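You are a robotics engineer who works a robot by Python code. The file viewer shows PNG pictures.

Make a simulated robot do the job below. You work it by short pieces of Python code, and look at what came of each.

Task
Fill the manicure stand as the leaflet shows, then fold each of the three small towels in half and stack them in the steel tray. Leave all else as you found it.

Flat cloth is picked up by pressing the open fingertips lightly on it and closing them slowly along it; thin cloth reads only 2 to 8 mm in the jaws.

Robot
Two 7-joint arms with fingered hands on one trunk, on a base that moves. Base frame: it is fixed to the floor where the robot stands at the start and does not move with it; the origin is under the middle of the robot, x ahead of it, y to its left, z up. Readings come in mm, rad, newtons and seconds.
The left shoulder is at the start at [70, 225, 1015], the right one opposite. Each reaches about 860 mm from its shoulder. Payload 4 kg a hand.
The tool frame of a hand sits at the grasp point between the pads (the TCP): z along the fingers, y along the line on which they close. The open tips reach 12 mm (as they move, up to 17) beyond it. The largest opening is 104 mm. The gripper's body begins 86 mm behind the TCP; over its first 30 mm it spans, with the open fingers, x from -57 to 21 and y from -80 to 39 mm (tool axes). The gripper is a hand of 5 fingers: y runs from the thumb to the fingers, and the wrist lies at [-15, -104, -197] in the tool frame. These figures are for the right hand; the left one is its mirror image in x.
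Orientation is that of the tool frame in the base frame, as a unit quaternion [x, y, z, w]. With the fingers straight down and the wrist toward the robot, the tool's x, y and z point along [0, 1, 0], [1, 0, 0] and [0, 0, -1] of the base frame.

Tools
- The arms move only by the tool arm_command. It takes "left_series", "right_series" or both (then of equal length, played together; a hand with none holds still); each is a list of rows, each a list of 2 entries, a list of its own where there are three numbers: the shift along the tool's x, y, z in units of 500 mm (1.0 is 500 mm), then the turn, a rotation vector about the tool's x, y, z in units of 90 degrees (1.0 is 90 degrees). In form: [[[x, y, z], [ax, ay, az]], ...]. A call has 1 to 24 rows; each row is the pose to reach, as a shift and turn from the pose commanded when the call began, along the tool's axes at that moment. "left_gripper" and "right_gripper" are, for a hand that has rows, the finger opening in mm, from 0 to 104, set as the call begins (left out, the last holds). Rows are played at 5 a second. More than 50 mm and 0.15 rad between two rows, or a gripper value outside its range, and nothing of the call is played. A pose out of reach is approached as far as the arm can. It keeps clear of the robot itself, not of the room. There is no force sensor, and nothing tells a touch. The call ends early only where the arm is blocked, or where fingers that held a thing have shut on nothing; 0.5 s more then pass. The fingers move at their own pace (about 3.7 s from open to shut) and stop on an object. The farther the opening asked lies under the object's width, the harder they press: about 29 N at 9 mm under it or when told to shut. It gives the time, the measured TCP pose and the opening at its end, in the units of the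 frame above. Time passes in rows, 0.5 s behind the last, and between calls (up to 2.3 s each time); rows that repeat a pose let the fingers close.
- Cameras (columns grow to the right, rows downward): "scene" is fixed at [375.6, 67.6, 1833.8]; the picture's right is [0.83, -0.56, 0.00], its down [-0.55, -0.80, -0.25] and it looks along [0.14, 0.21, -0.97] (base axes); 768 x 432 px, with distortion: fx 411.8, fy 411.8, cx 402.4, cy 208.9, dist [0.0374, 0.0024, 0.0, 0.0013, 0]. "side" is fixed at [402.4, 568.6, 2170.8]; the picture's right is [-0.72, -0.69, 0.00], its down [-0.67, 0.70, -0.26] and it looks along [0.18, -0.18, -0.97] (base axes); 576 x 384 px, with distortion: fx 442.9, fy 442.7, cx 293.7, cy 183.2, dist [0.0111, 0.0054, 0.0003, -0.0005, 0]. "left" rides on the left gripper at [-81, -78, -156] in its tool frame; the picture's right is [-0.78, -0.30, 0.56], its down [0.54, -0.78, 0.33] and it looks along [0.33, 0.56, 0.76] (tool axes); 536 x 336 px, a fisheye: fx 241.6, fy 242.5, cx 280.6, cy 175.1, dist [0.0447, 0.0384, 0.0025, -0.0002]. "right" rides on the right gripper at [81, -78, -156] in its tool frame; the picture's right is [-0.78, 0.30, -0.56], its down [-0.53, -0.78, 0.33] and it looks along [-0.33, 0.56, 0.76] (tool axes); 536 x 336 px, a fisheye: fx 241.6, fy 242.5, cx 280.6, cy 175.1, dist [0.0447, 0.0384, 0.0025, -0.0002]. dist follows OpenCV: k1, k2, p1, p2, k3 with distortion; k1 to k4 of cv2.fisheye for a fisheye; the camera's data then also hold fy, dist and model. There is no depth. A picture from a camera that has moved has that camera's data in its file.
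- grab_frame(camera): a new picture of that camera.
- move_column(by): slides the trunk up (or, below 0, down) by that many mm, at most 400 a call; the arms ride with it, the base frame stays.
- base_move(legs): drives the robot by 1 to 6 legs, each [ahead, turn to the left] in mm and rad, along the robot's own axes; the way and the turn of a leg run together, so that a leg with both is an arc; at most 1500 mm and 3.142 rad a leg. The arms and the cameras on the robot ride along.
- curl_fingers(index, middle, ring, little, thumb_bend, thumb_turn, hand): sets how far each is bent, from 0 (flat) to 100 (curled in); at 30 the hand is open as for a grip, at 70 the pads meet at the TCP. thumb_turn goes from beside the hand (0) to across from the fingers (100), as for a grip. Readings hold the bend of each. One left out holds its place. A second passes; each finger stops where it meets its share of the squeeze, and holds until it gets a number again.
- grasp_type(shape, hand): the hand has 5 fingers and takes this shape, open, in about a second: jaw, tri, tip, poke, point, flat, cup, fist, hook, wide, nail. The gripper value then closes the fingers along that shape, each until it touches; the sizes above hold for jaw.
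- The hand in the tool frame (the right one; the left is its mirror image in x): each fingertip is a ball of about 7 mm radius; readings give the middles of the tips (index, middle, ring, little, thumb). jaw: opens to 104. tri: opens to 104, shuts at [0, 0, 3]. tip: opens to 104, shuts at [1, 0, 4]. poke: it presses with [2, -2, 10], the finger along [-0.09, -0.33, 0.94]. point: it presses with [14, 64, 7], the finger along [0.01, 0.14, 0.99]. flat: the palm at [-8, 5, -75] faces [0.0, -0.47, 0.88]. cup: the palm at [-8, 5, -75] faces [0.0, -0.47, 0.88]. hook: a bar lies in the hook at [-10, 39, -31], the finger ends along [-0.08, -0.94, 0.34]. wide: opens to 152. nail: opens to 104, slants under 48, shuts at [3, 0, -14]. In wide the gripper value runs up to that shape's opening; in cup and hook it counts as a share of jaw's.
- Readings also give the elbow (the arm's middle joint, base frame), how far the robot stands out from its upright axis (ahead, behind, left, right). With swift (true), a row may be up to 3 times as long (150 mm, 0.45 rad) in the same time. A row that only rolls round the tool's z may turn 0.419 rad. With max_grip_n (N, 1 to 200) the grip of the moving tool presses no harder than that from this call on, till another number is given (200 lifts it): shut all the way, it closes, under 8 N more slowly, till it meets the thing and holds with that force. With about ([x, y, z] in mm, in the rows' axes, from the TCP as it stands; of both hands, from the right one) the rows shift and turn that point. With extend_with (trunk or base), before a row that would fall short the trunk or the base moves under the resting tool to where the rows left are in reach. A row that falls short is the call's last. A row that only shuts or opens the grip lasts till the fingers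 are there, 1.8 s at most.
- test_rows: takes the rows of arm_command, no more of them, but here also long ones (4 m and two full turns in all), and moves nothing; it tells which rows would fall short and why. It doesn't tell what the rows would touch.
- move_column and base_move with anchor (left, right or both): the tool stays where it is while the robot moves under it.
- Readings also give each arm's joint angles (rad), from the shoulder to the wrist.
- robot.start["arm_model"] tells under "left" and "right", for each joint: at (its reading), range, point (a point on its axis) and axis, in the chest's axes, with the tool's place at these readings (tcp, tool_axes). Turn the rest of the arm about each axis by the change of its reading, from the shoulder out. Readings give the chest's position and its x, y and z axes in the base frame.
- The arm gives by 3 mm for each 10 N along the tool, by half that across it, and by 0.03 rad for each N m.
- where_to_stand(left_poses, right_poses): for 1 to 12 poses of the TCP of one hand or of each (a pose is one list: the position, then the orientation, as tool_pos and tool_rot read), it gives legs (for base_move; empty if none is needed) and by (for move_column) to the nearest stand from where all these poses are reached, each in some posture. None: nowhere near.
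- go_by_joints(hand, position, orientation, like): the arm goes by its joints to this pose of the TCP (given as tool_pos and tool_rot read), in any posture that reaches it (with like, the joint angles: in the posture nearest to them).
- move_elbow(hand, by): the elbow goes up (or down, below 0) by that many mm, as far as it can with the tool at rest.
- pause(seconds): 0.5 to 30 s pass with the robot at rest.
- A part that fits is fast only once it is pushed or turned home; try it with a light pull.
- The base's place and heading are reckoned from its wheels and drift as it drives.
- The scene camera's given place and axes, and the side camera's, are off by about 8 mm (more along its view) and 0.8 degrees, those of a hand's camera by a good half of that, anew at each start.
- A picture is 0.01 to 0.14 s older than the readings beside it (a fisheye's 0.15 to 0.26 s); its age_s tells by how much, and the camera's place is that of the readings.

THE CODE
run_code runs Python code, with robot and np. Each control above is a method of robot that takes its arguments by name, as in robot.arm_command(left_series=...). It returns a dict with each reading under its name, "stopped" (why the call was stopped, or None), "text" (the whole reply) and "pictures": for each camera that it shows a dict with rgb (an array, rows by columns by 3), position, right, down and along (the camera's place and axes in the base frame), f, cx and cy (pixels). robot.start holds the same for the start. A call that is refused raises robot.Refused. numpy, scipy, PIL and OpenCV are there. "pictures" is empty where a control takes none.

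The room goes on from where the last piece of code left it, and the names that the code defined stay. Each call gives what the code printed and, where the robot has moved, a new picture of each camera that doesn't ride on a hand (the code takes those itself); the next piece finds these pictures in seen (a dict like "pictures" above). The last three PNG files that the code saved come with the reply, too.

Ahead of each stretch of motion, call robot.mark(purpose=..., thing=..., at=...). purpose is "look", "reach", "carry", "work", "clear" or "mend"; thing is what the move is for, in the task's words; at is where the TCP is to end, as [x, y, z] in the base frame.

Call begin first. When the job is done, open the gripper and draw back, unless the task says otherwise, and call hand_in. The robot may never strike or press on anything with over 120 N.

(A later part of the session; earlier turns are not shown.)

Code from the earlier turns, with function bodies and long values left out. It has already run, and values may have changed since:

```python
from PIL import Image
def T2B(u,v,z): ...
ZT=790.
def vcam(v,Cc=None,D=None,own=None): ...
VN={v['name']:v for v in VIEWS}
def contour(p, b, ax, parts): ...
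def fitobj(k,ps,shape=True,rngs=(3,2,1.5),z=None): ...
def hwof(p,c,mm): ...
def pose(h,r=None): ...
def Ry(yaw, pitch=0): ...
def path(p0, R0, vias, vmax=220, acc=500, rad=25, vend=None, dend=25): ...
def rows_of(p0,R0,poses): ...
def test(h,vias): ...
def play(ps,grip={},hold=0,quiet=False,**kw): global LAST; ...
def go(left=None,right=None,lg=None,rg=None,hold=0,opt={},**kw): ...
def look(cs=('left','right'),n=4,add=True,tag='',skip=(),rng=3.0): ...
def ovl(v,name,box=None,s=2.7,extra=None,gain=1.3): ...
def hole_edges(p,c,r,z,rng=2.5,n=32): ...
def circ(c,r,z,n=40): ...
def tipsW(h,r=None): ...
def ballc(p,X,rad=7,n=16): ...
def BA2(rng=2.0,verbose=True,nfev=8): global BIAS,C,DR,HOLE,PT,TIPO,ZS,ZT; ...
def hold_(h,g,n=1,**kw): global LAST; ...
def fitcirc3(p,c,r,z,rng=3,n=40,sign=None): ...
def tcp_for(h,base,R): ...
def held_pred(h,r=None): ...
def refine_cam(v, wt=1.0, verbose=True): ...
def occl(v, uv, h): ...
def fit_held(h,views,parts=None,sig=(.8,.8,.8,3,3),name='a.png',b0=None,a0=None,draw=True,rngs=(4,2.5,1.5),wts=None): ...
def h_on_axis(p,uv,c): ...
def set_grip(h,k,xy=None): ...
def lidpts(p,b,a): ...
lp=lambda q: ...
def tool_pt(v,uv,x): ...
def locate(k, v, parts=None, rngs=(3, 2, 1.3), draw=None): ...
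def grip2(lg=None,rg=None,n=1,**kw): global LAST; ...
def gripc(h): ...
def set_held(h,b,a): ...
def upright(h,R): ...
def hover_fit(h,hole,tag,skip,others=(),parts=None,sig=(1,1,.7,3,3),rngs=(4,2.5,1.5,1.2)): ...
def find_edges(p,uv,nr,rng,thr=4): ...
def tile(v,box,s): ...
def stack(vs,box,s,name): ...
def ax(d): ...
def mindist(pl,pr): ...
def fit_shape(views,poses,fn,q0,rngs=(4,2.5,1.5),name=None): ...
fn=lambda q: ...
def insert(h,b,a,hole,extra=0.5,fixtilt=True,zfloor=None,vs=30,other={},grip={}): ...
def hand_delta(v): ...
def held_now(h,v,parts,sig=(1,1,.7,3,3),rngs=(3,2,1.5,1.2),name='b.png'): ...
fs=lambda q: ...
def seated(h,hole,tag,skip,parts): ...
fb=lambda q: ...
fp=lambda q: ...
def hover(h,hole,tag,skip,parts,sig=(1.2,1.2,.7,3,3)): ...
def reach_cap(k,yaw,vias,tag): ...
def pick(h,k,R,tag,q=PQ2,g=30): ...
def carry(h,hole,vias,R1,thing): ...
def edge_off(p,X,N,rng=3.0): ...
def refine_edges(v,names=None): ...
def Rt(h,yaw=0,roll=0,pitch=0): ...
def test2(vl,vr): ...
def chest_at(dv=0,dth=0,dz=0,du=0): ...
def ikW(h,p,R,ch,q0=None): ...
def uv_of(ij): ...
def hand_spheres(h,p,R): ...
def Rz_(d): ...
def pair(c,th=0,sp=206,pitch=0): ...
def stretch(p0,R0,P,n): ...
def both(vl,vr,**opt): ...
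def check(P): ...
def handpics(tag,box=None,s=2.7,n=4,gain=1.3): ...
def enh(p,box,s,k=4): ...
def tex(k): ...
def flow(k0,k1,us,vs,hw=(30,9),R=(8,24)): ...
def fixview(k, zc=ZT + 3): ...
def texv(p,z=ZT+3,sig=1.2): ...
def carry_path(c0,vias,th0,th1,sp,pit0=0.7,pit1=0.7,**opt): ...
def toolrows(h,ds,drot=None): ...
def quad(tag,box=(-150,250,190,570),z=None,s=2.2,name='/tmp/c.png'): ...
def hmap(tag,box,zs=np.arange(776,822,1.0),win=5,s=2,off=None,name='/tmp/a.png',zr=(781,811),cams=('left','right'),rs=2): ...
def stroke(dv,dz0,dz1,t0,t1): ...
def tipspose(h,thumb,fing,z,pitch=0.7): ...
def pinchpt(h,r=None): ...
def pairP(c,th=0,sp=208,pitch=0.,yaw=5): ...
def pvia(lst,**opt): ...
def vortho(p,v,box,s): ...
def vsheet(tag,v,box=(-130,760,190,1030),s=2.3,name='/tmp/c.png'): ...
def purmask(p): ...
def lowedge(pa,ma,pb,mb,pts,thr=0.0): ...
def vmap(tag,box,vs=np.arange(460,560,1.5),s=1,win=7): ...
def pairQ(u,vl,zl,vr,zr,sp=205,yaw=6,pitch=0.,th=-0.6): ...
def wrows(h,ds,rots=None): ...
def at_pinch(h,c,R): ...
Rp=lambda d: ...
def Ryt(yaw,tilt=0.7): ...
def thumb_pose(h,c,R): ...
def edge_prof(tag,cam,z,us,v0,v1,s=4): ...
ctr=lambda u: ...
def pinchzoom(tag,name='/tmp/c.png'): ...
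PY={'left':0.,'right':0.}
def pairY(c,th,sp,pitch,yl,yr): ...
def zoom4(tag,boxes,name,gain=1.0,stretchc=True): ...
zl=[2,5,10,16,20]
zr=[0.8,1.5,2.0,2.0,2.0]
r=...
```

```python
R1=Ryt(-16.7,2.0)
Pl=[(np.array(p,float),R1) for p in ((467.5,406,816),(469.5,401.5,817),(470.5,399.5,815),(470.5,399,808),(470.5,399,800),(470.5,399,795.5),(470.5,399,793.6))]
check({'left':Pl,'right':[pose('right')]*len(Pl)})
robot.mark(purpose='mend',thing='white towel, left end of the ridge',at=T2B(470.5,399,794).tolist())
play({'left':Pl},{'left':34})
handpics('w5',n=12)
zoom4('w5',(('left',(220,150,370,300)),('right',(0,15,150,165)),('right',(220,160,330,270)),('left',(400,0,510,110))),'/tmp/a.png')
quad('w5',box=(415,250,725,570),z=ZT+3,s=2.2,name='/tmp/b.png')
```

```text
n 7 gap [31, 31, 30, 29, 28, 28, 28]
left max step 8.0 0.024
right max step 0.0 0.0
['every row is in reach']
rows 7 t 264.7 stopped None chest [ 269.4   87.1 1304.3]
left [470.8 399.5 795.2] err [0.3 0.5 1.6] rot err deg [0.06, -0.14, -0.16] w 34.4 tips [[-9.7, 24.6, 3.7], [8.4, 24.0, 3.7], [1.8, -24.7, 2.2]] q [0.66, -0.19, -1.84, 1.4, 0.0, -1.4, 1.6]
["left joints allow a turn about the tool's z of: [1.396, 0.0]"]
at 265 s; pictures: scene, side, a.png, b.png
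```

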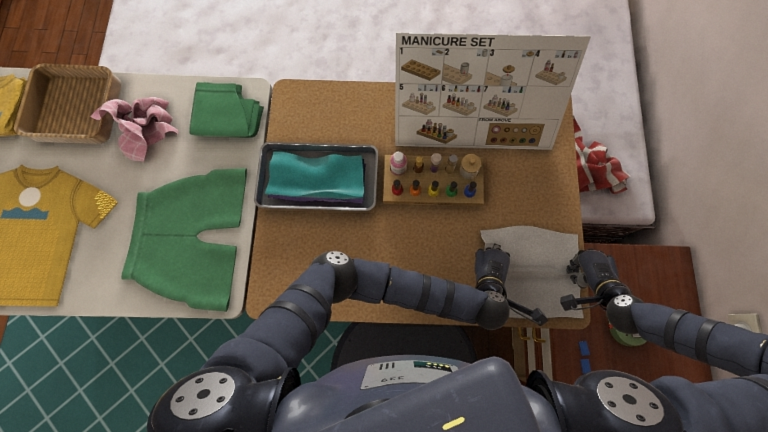

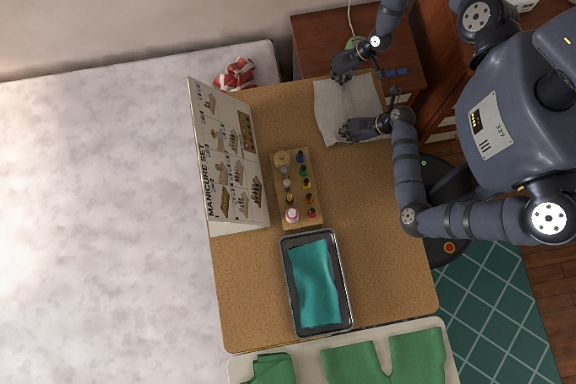

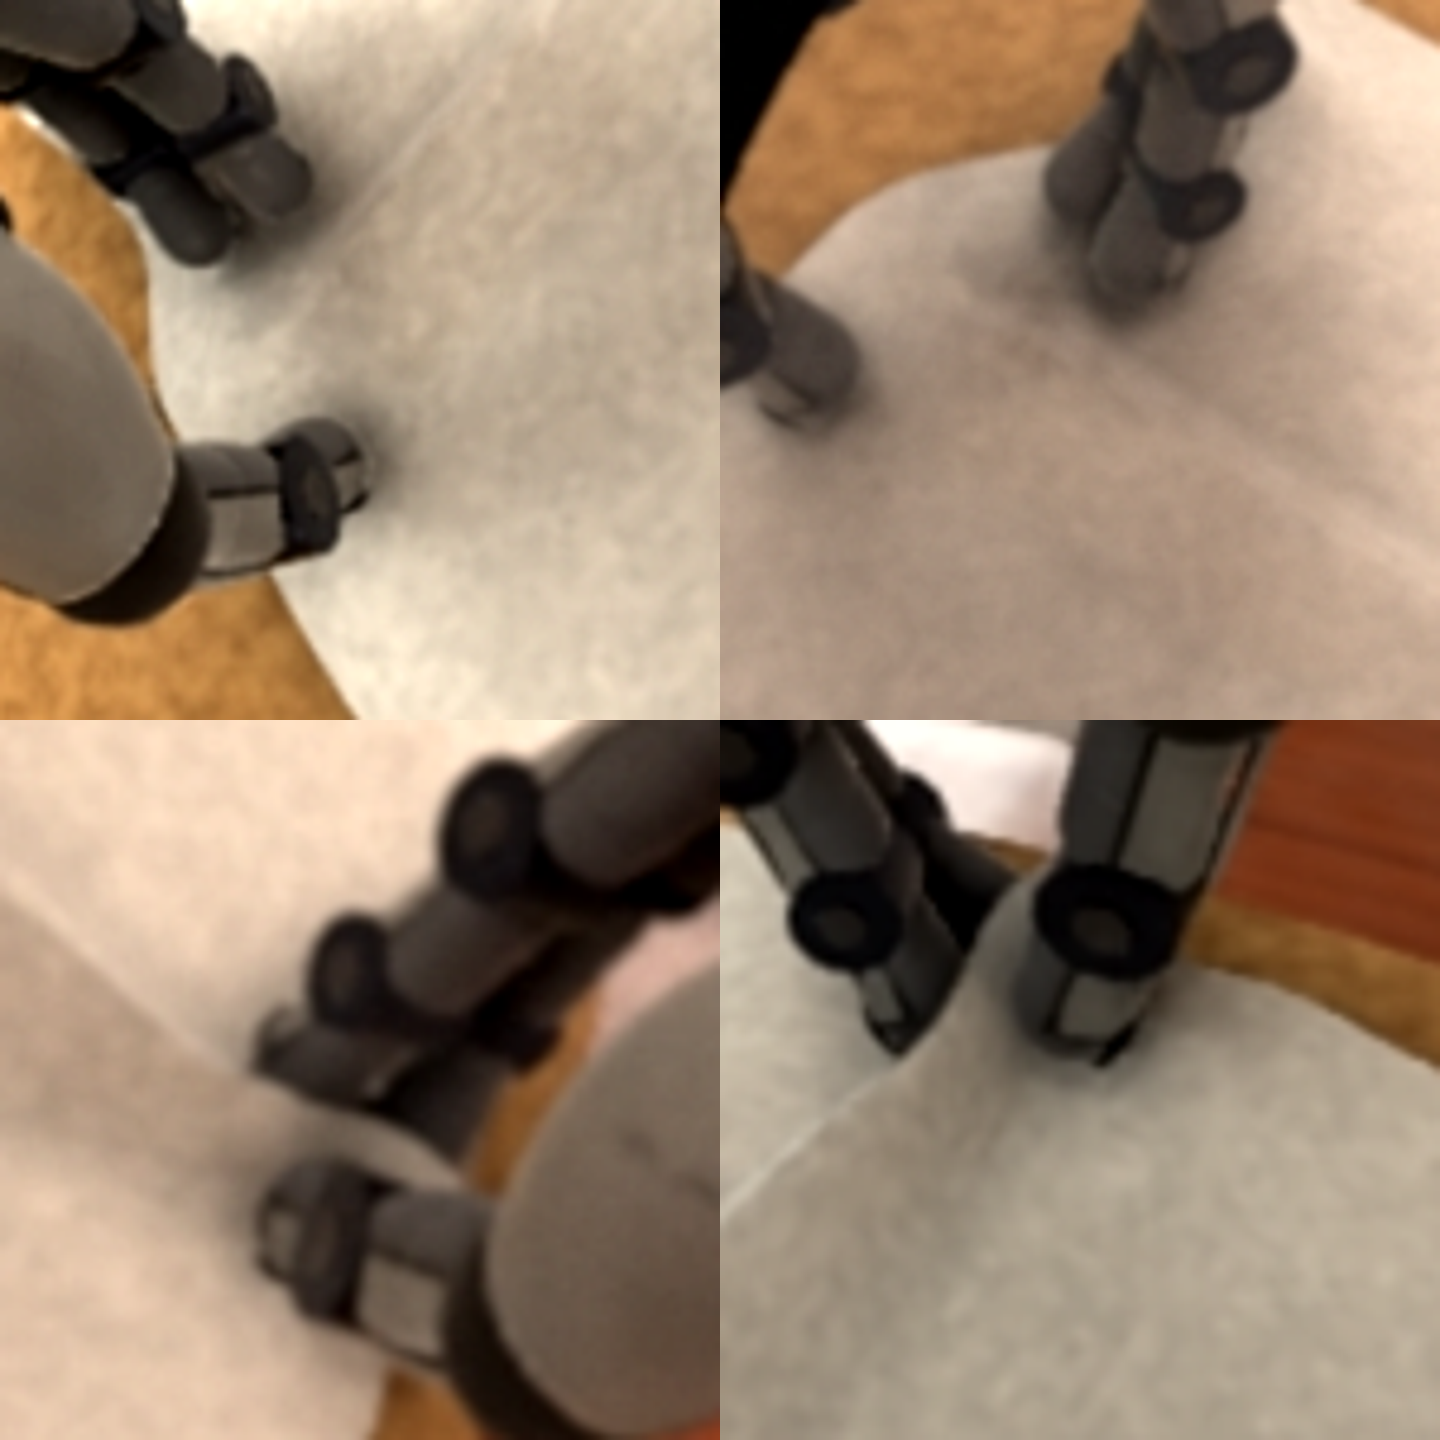

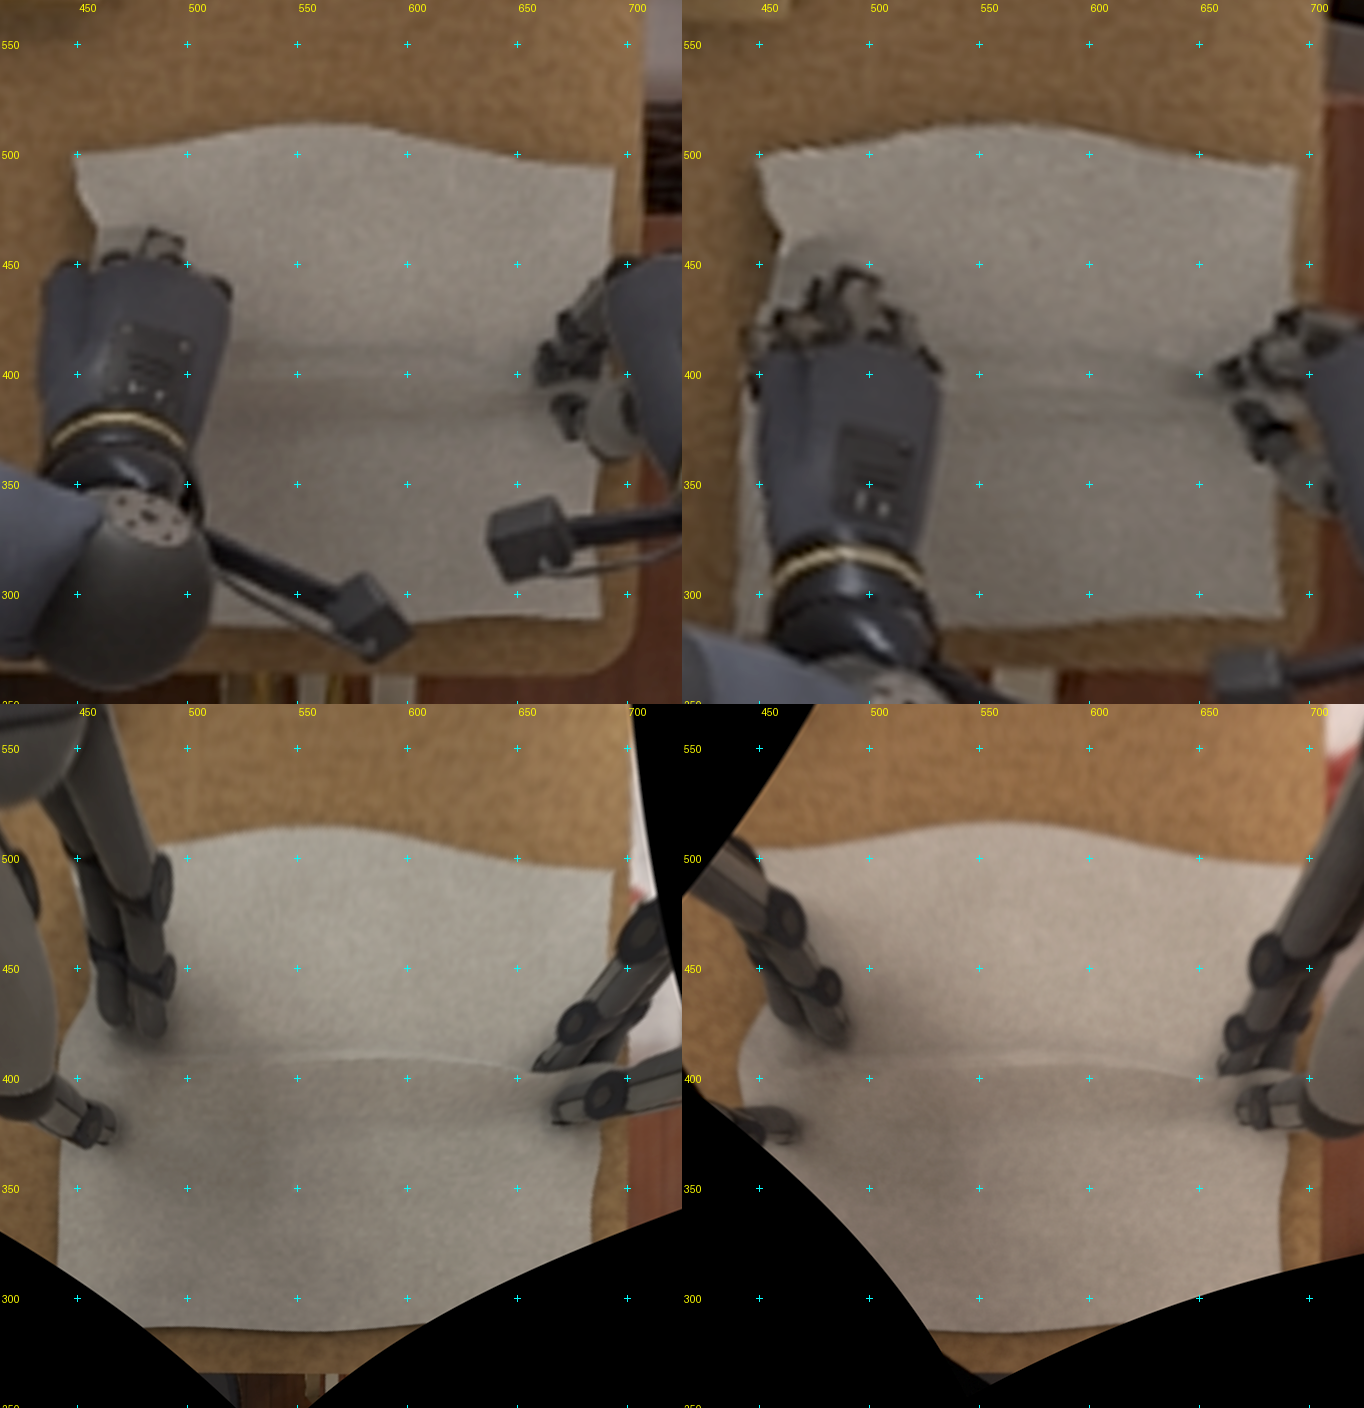

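```python
r=grip2(0,None,n=2,max_grip_n=7.9)
handpics('w6',n=12)
zoom4('w6',(('left',(230,170,340,280)),('right',(0,25,110,135)),('right',(220,160,330,270)),('left',(400,0,510,110))),'/tmp/a.png')
quad('w6',box=(415,250,725,570),z=ZT+3,s=2.2,name='/tmp/b.png')
print(r['right_width'],r['right_fingertips'])
```

```text
grip t 267.2 None left [472.3 399.4 795.3] w 1.2 tips [[-8.1, -1.1, 3.0], [8.4, 1.6, 4.7], [1.0, -16.9, 1.9]]
0.9 [[8.8, -2.2, 2.4], [-7.6, -1.1, 4.3], [-25.1, -3.9, -66.1], [-37.5, -4.7, -70.7], [1.0, -17.8, 3.3]]
at 267 s; pictures: scene, side, a.png, b.png
```

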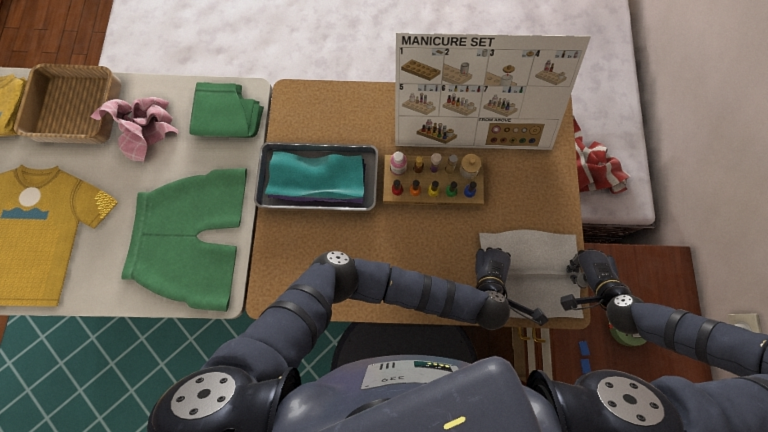

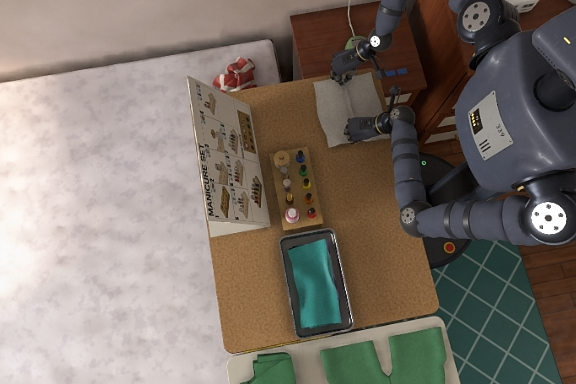

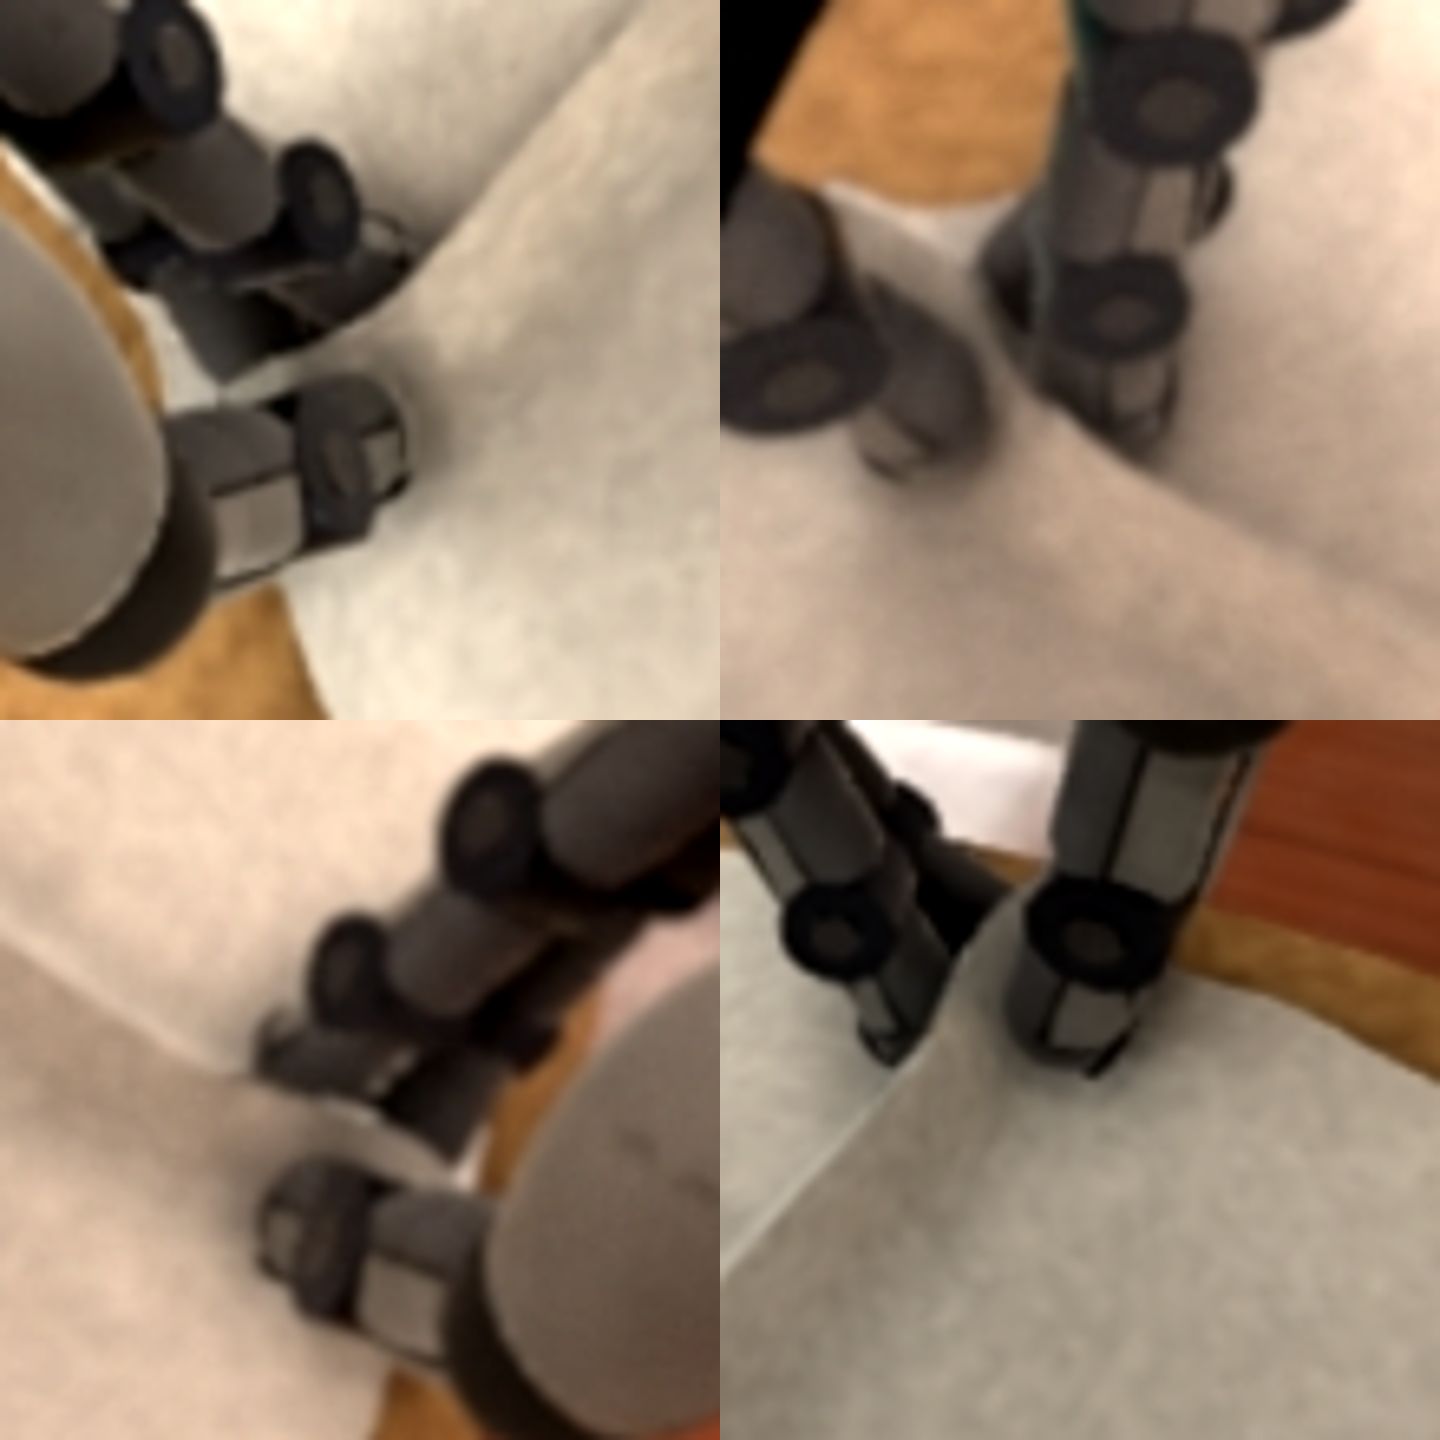

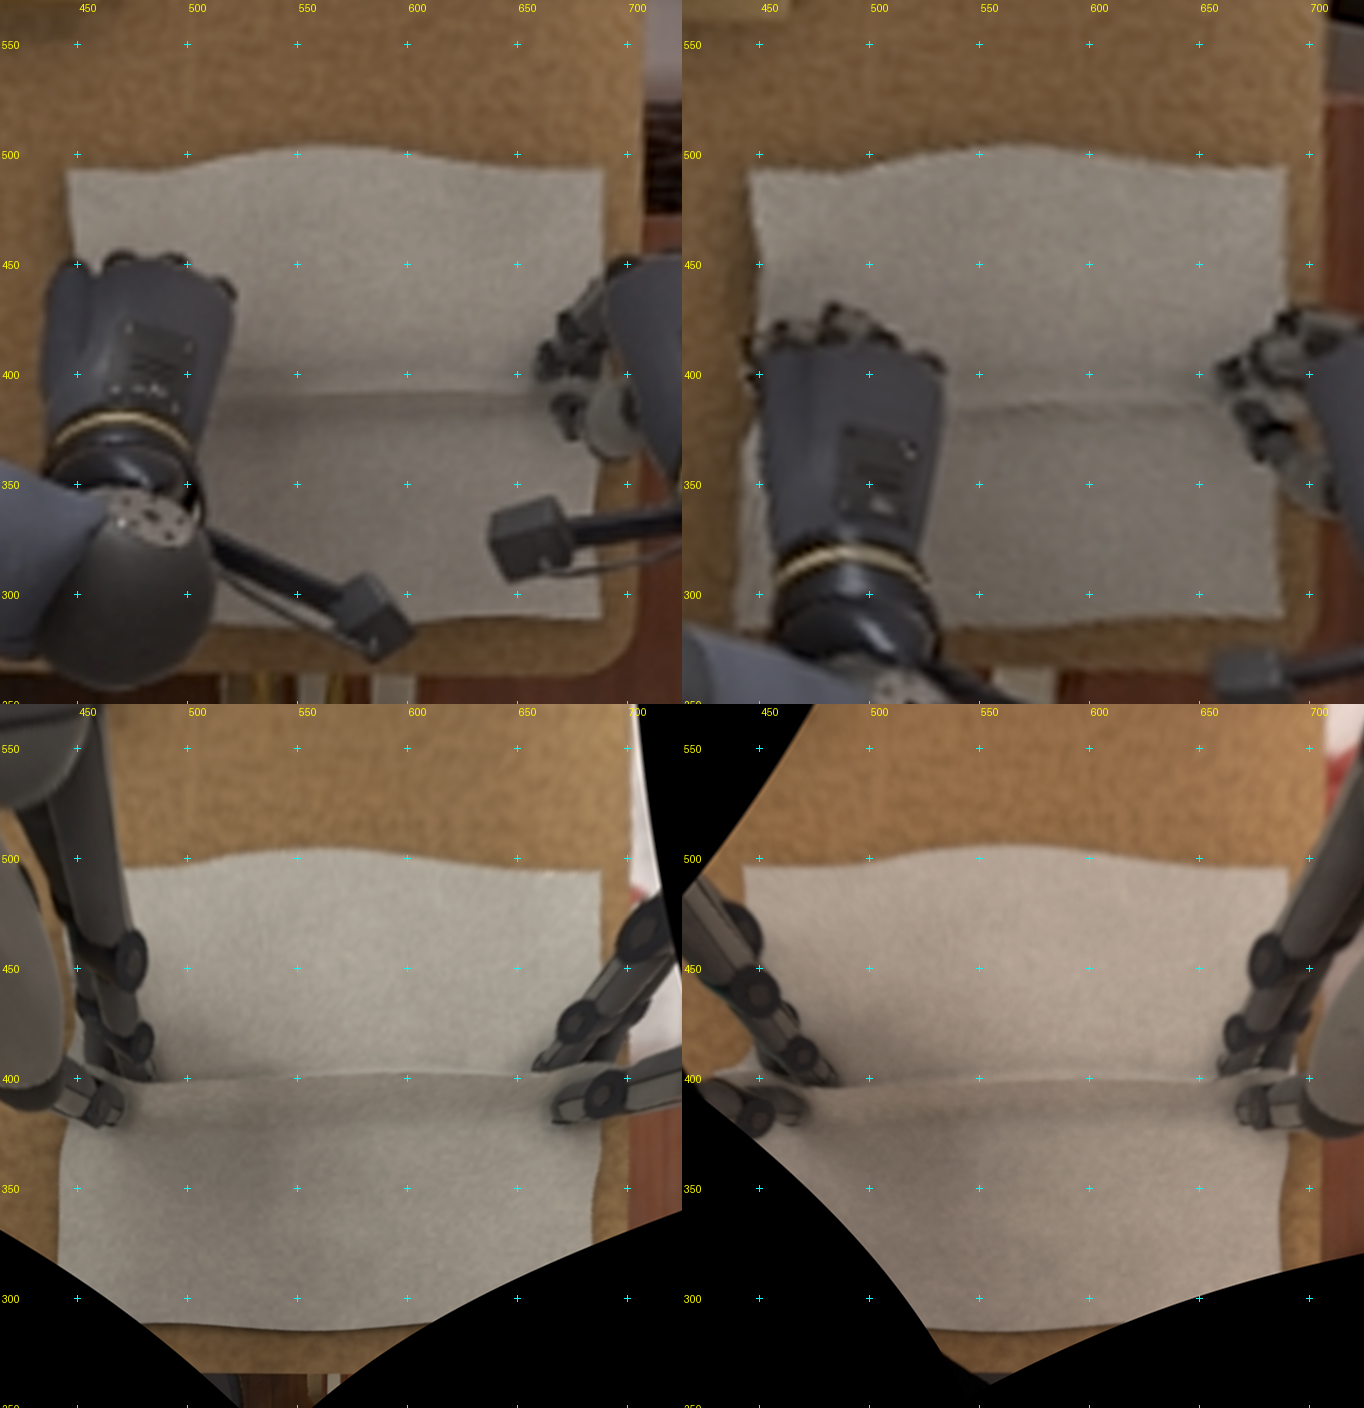

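```python
robot.mark(purpose='carry',thing='white towel',at=T2B(669,408,826).tolist())
zl=[1,2,2.6,3.5,5.5,9,15,23,31]; zr=[0,0,0.6,1.5,3.5,7,13,21,29]
r=robot.arm_command(left_series=wrows('left',[(-z/31*1.0,z/31*7,z) for z in zl]),right_series=wrows('right',[(-z/29*2.5,z/29*5,z) for z in zr]),left_gripper=0,right_gripper=0,max_grip_n=11); LAST=r
for h in ('left','right'): print(r['time'],r['stopped'],pose(h)[0],r[h+'_width'],[r[h+'_fingertips'][i] for i in (0,1,4)],pinchpt(h))
handpics('w7')
```

```text
270.2 None [470.  406.  824.4] 0.0 [[-10.3, -0.4, 3.0], [7.1, 1.9, 4.9], [-0.5, -16.1, 3.6]] (array([467.8, 398.8, 821.1]), np.float64(-7.675000000000001))
270.2 None [668.9 406.8 824.5] 0.9 [[8.8, -2.2, 2.4], [-7.6, -1.1, 4.3], [1.0, -17.8, 3.3]] (array([668.8, 397.1, 821.4]), np.float64(-9.725))
at 270 s; pictures: scene, side, a.png, b.png
```

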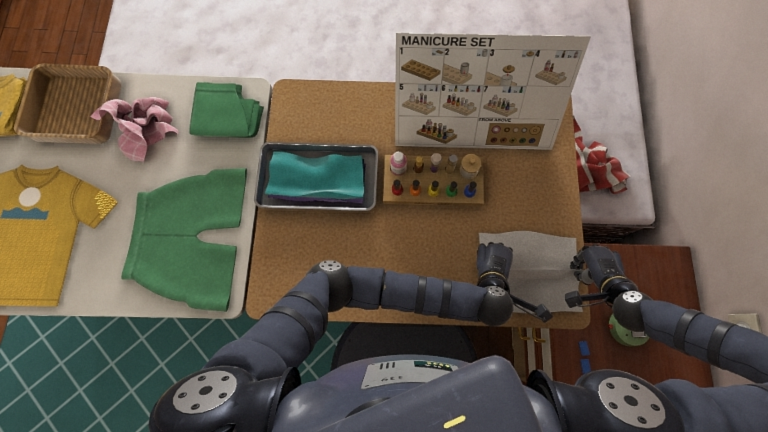

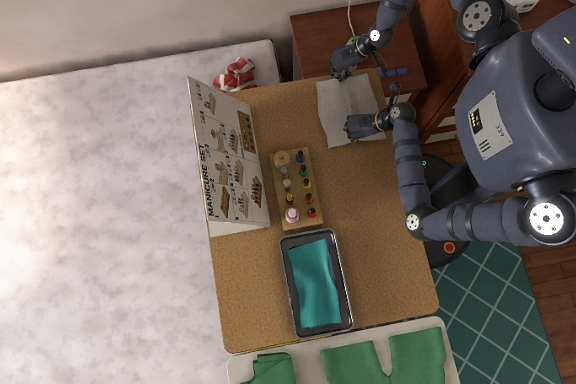

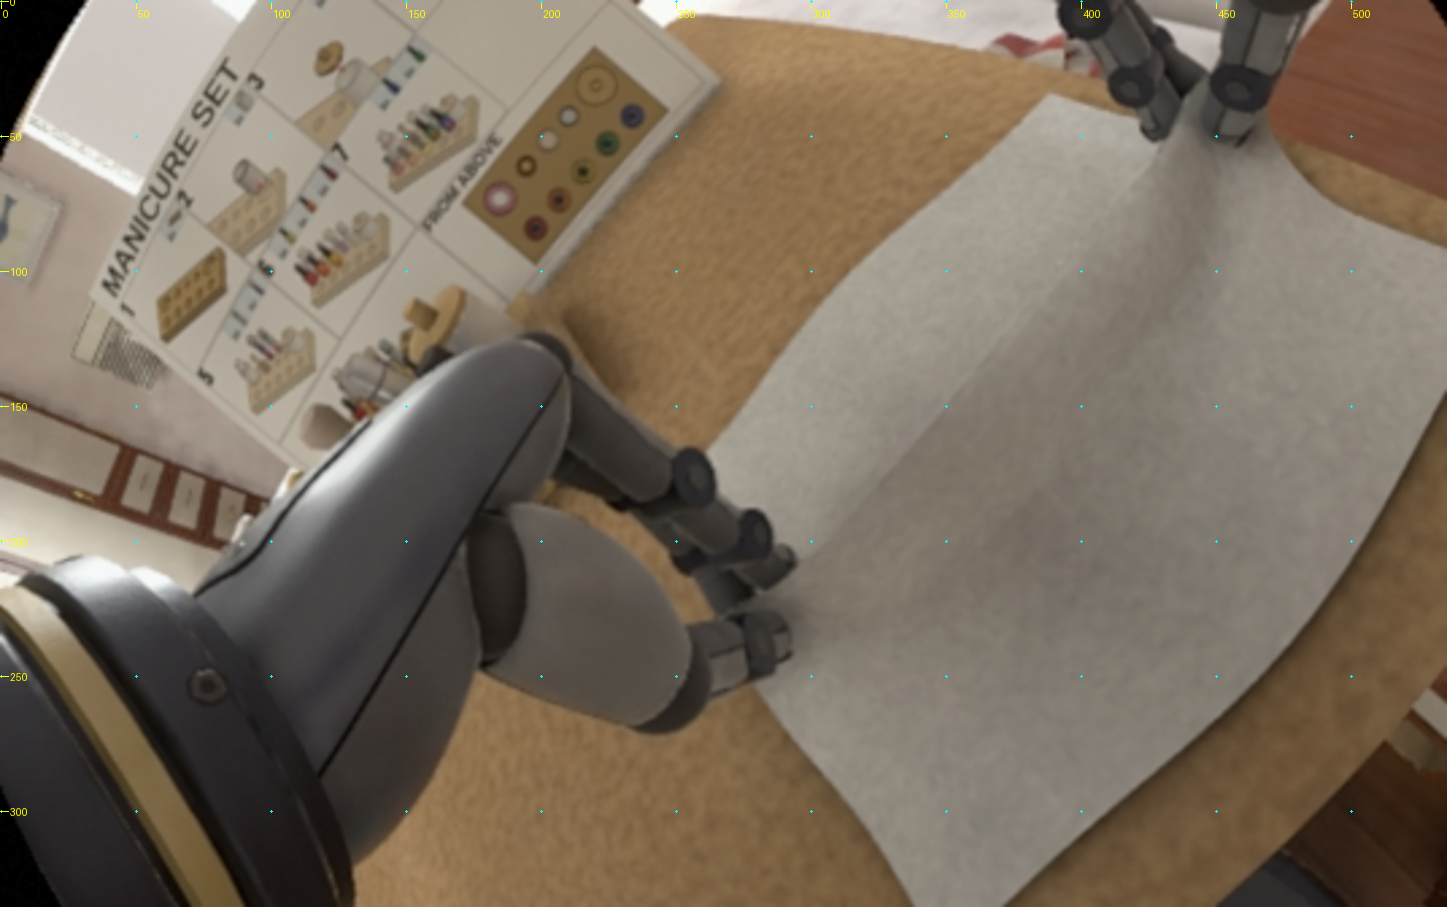

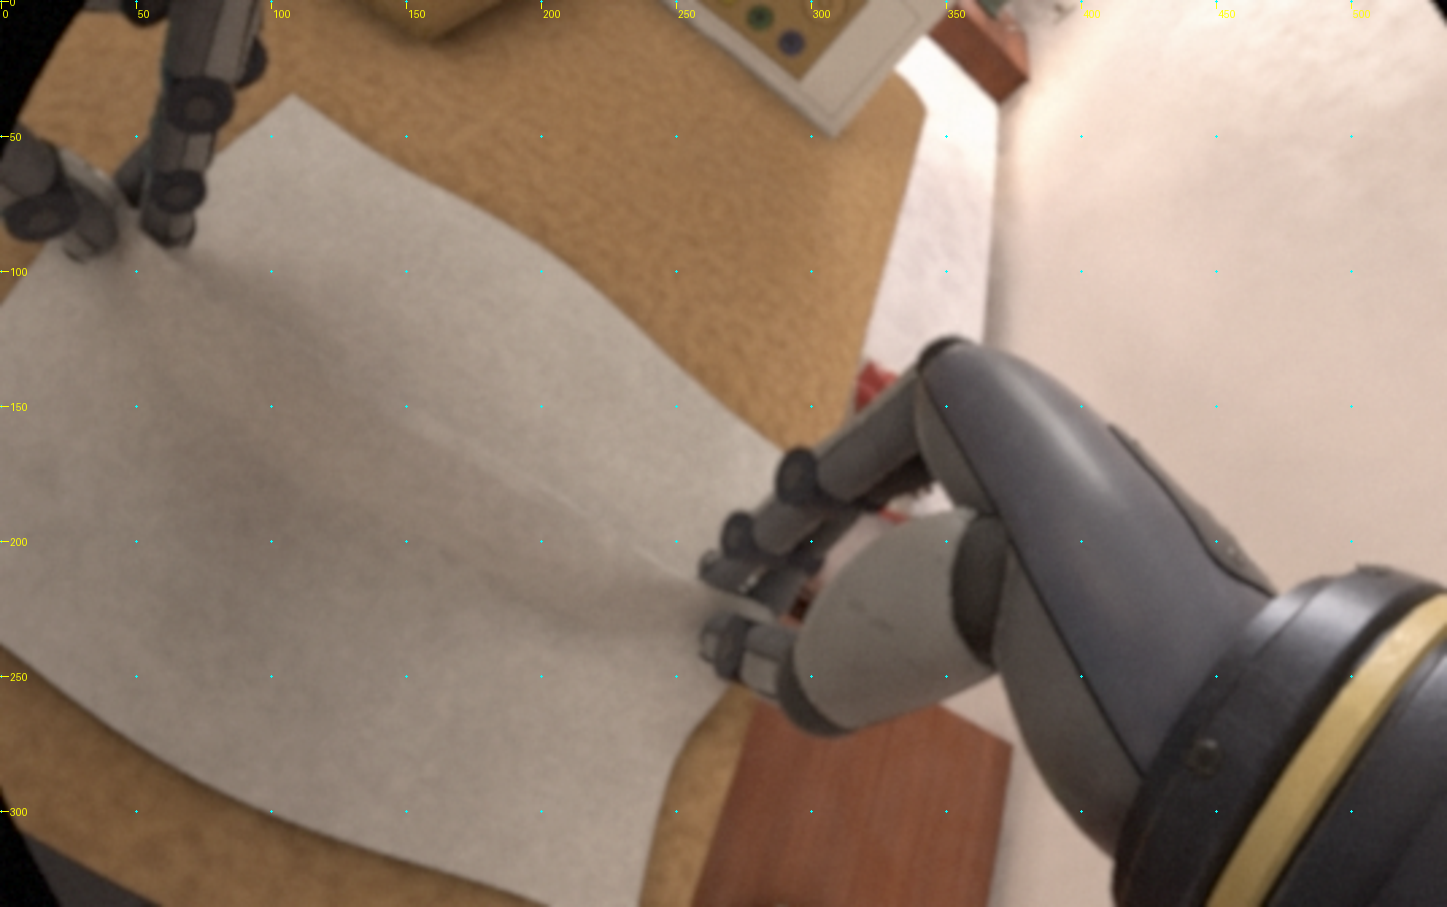

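```python
for h in ('left','right'): PY[h]=pinchpt(h)[1]
SP=199.5
G1=pairY((556,432,940),-0.6,SP,0.7,15,1)
G2=pairY((50,480,982),-0.6,SP,0.5,13,4)
G3=pairY((25.5,600,984),-0.6,SP,0.5,12,4.5)
G4=pairY((25.5,690,966),-0.6,SP,0.5,12,4.5)
P=pvia([(G1,70),(G2,80),(G3,40),(G4,10)],vmax=205,acc=380)
Gx=[pairY((25.5,696,940),-0.6,SP,0.5,12,4.5),pairY((25.5,582,826),-0.6,SP,0.5,12,4.5)]
check(P)
print(robot.test_rows(**{h+'_series':rows_of(*pose(h),[g[h] for g in [G1,G2,G3,G4]+Gx]) for h in P})['text'].split('\n')[0])
for a,b in zip(P['left'],P['right']): print(a[0],b[0],round(np.linalg.norm((a[0]+a[1]@[0,PY['left'],3])-(b[0]+b[1]@[0,PY['right'],3])),1))
```

```text
n 24 gap [26, 24, 23, 21, 20, 19, 19, 19, 19, 19, 19, 19, 19, 19, 19, 19, 19, 18, 18, 18, 17, 17, 17, 17]
left max step 39.8 0.009
right max step 39.7 0.005
['every row is in reach']
every row is in reach
[469.1 408.6 833.1] [667.9 409.4 833.2] 200.9
[466.9 415.2 855.3] [665.3 415.9 855.4] 200.6
[462.3 425.3 889. ] [660.3 425.8 889. ] 200.1
[449.6 434.3 916.8] [647.3 434.6 916.8] 199.8
[427.5 441.3 935.5] [624.9 441.6 935.5] 199.6
[395.9 446.3 944.9] [593.1 446.5 945. ] 199.3
[356.7 450.1 948.5] [553.9 450.3 948.6] 199.3
[317.3 453.8 951.8] [514.5 454.1 951.8] 199.4
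[277.9 457.6 955.1] [475.1 457.8 955.1] 199.5
[238.4 461.3 958.3] [435.7 461.5 958.3] 199.5
[199.  465.1 961.6] [396.3 465.3 961.6] 199.6
[159.5 468.8 964.9] [356.9 469.  964.9] 199.6
[120.1 472.5 968.1] [317.5 472.7 968.1] 199.7
[ 80.7 476.3 971.4] [278.  476.5 971.4] 199.7
[ 41.2 480.  974.7] [238.6 480.2 974.7] 199.8
[  2.6 486.1 977.9] [199.9 486.2 977.9] 199.7
[-28.6 500.  980.5] [168.6 500.  980.5] 199.6
[-49.8 521.9 982.2] [147.4 521.9 982.2] 199.5
[-61.  552.3 983.1] [136.1 552.5 983.1] 199.5
[-68.4 591.2 983.1] [128.7 591.4 983.1] 199.5
[-72.2 630.6 979.2] [125.  630.8 979.2] 199.5
[-72.6 666.7 972.4] [124.6 666.9 972.4] 199.5
[-72.6 689.6 967.9] [124.6 689.7 967.9] 199.5
[-72.6 698.5 966.1] [124.6 698.7 966.1] 199.5
at 270 s; pictures: scene, side
```

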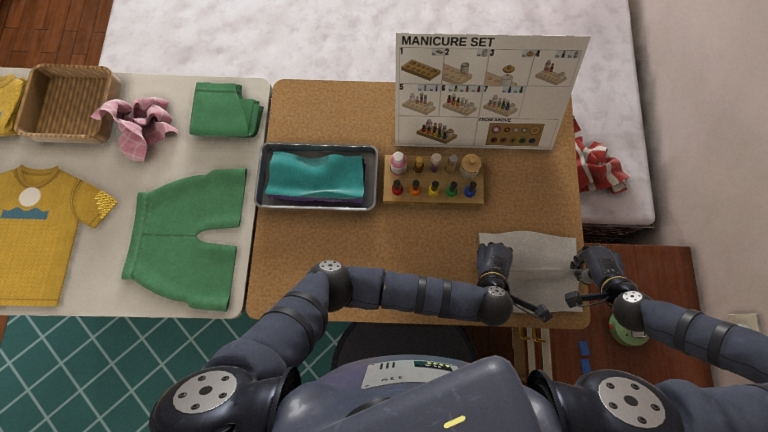

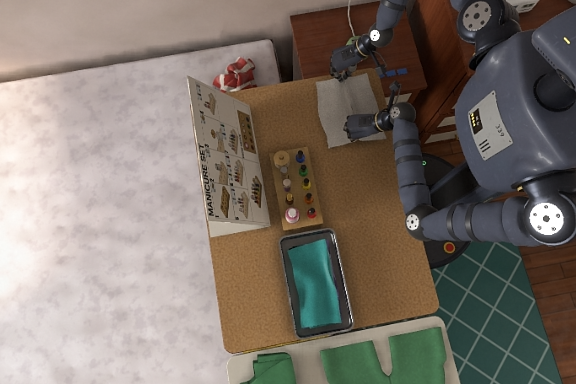

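```python
SP=198.8
G1=pairY((556,432,940),-0.6,SP,0.7,15,1.5)
G2=pairY((50,480,982),-0.6,SP,0.5,13,4.5)
G3=pairY((25.5,600,984),-0.6,SP,0.5,12.5,5)
G4=pairY((25.5,690,966),-0.6,SP,0.5,12.5,5)
P=pvia([(G1,70),(G2,80),(G3,40),(G4,10)],vmax=205,acc=380)
check(P)
robot.mark(purpose='carry',thing='white towel',at=T2B(125,591,828).tolist())
play(P)
handpics('w8')
quad('w8',box=(-150,530,210,750),z=850,s=2.6)
```

```text
n 24 gap [26, 24, 22, 21, 20, 19, 19, 19, 19, 19, 19, 19, 19, 19, 19, 19, 19, 18, 18, 18, 18, 18, 18, 18]
left max step 39.7 0.009
right max step 39.7 0.007
['every row is in reach']
rows 24 t 275.7 stopped None chest [ 267.1   87.1 1304.1]
left [-73.2 696.8 966.9] err [-1.  -1.7  0.8] rot err deg [0.24, -0.2, 0.19] w 0.0 tips [[-10.3, -0.4, 3.0], [7.1, 1.9, 4.9], [-0.5, -16.1, 3.6]] q [0.88, 1.0, -1.03, 1.54, 1.04, -0.87, 0.29]
right [124.2 700.4 966.6] err [0.  1.7 0.5] rot err deg [0.12, -0.01, -0.48] w 0.9 tips [[8.8, -2.2, 2.4], [-7.6, -1.1, 4.3], [1.0, -17.8, 3.3]] q [1.23, -0.13, -1.52, 1.04, 0.6, -1.24, 1.26]
["left joints allow a turn about the tool's z of: [1.571, -2.793]", "right joints allow a turn about the tool's z of: [0.524, -1.571]"]
at 276 s; pictures: scene, side, a.png, b.png, c.png
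```

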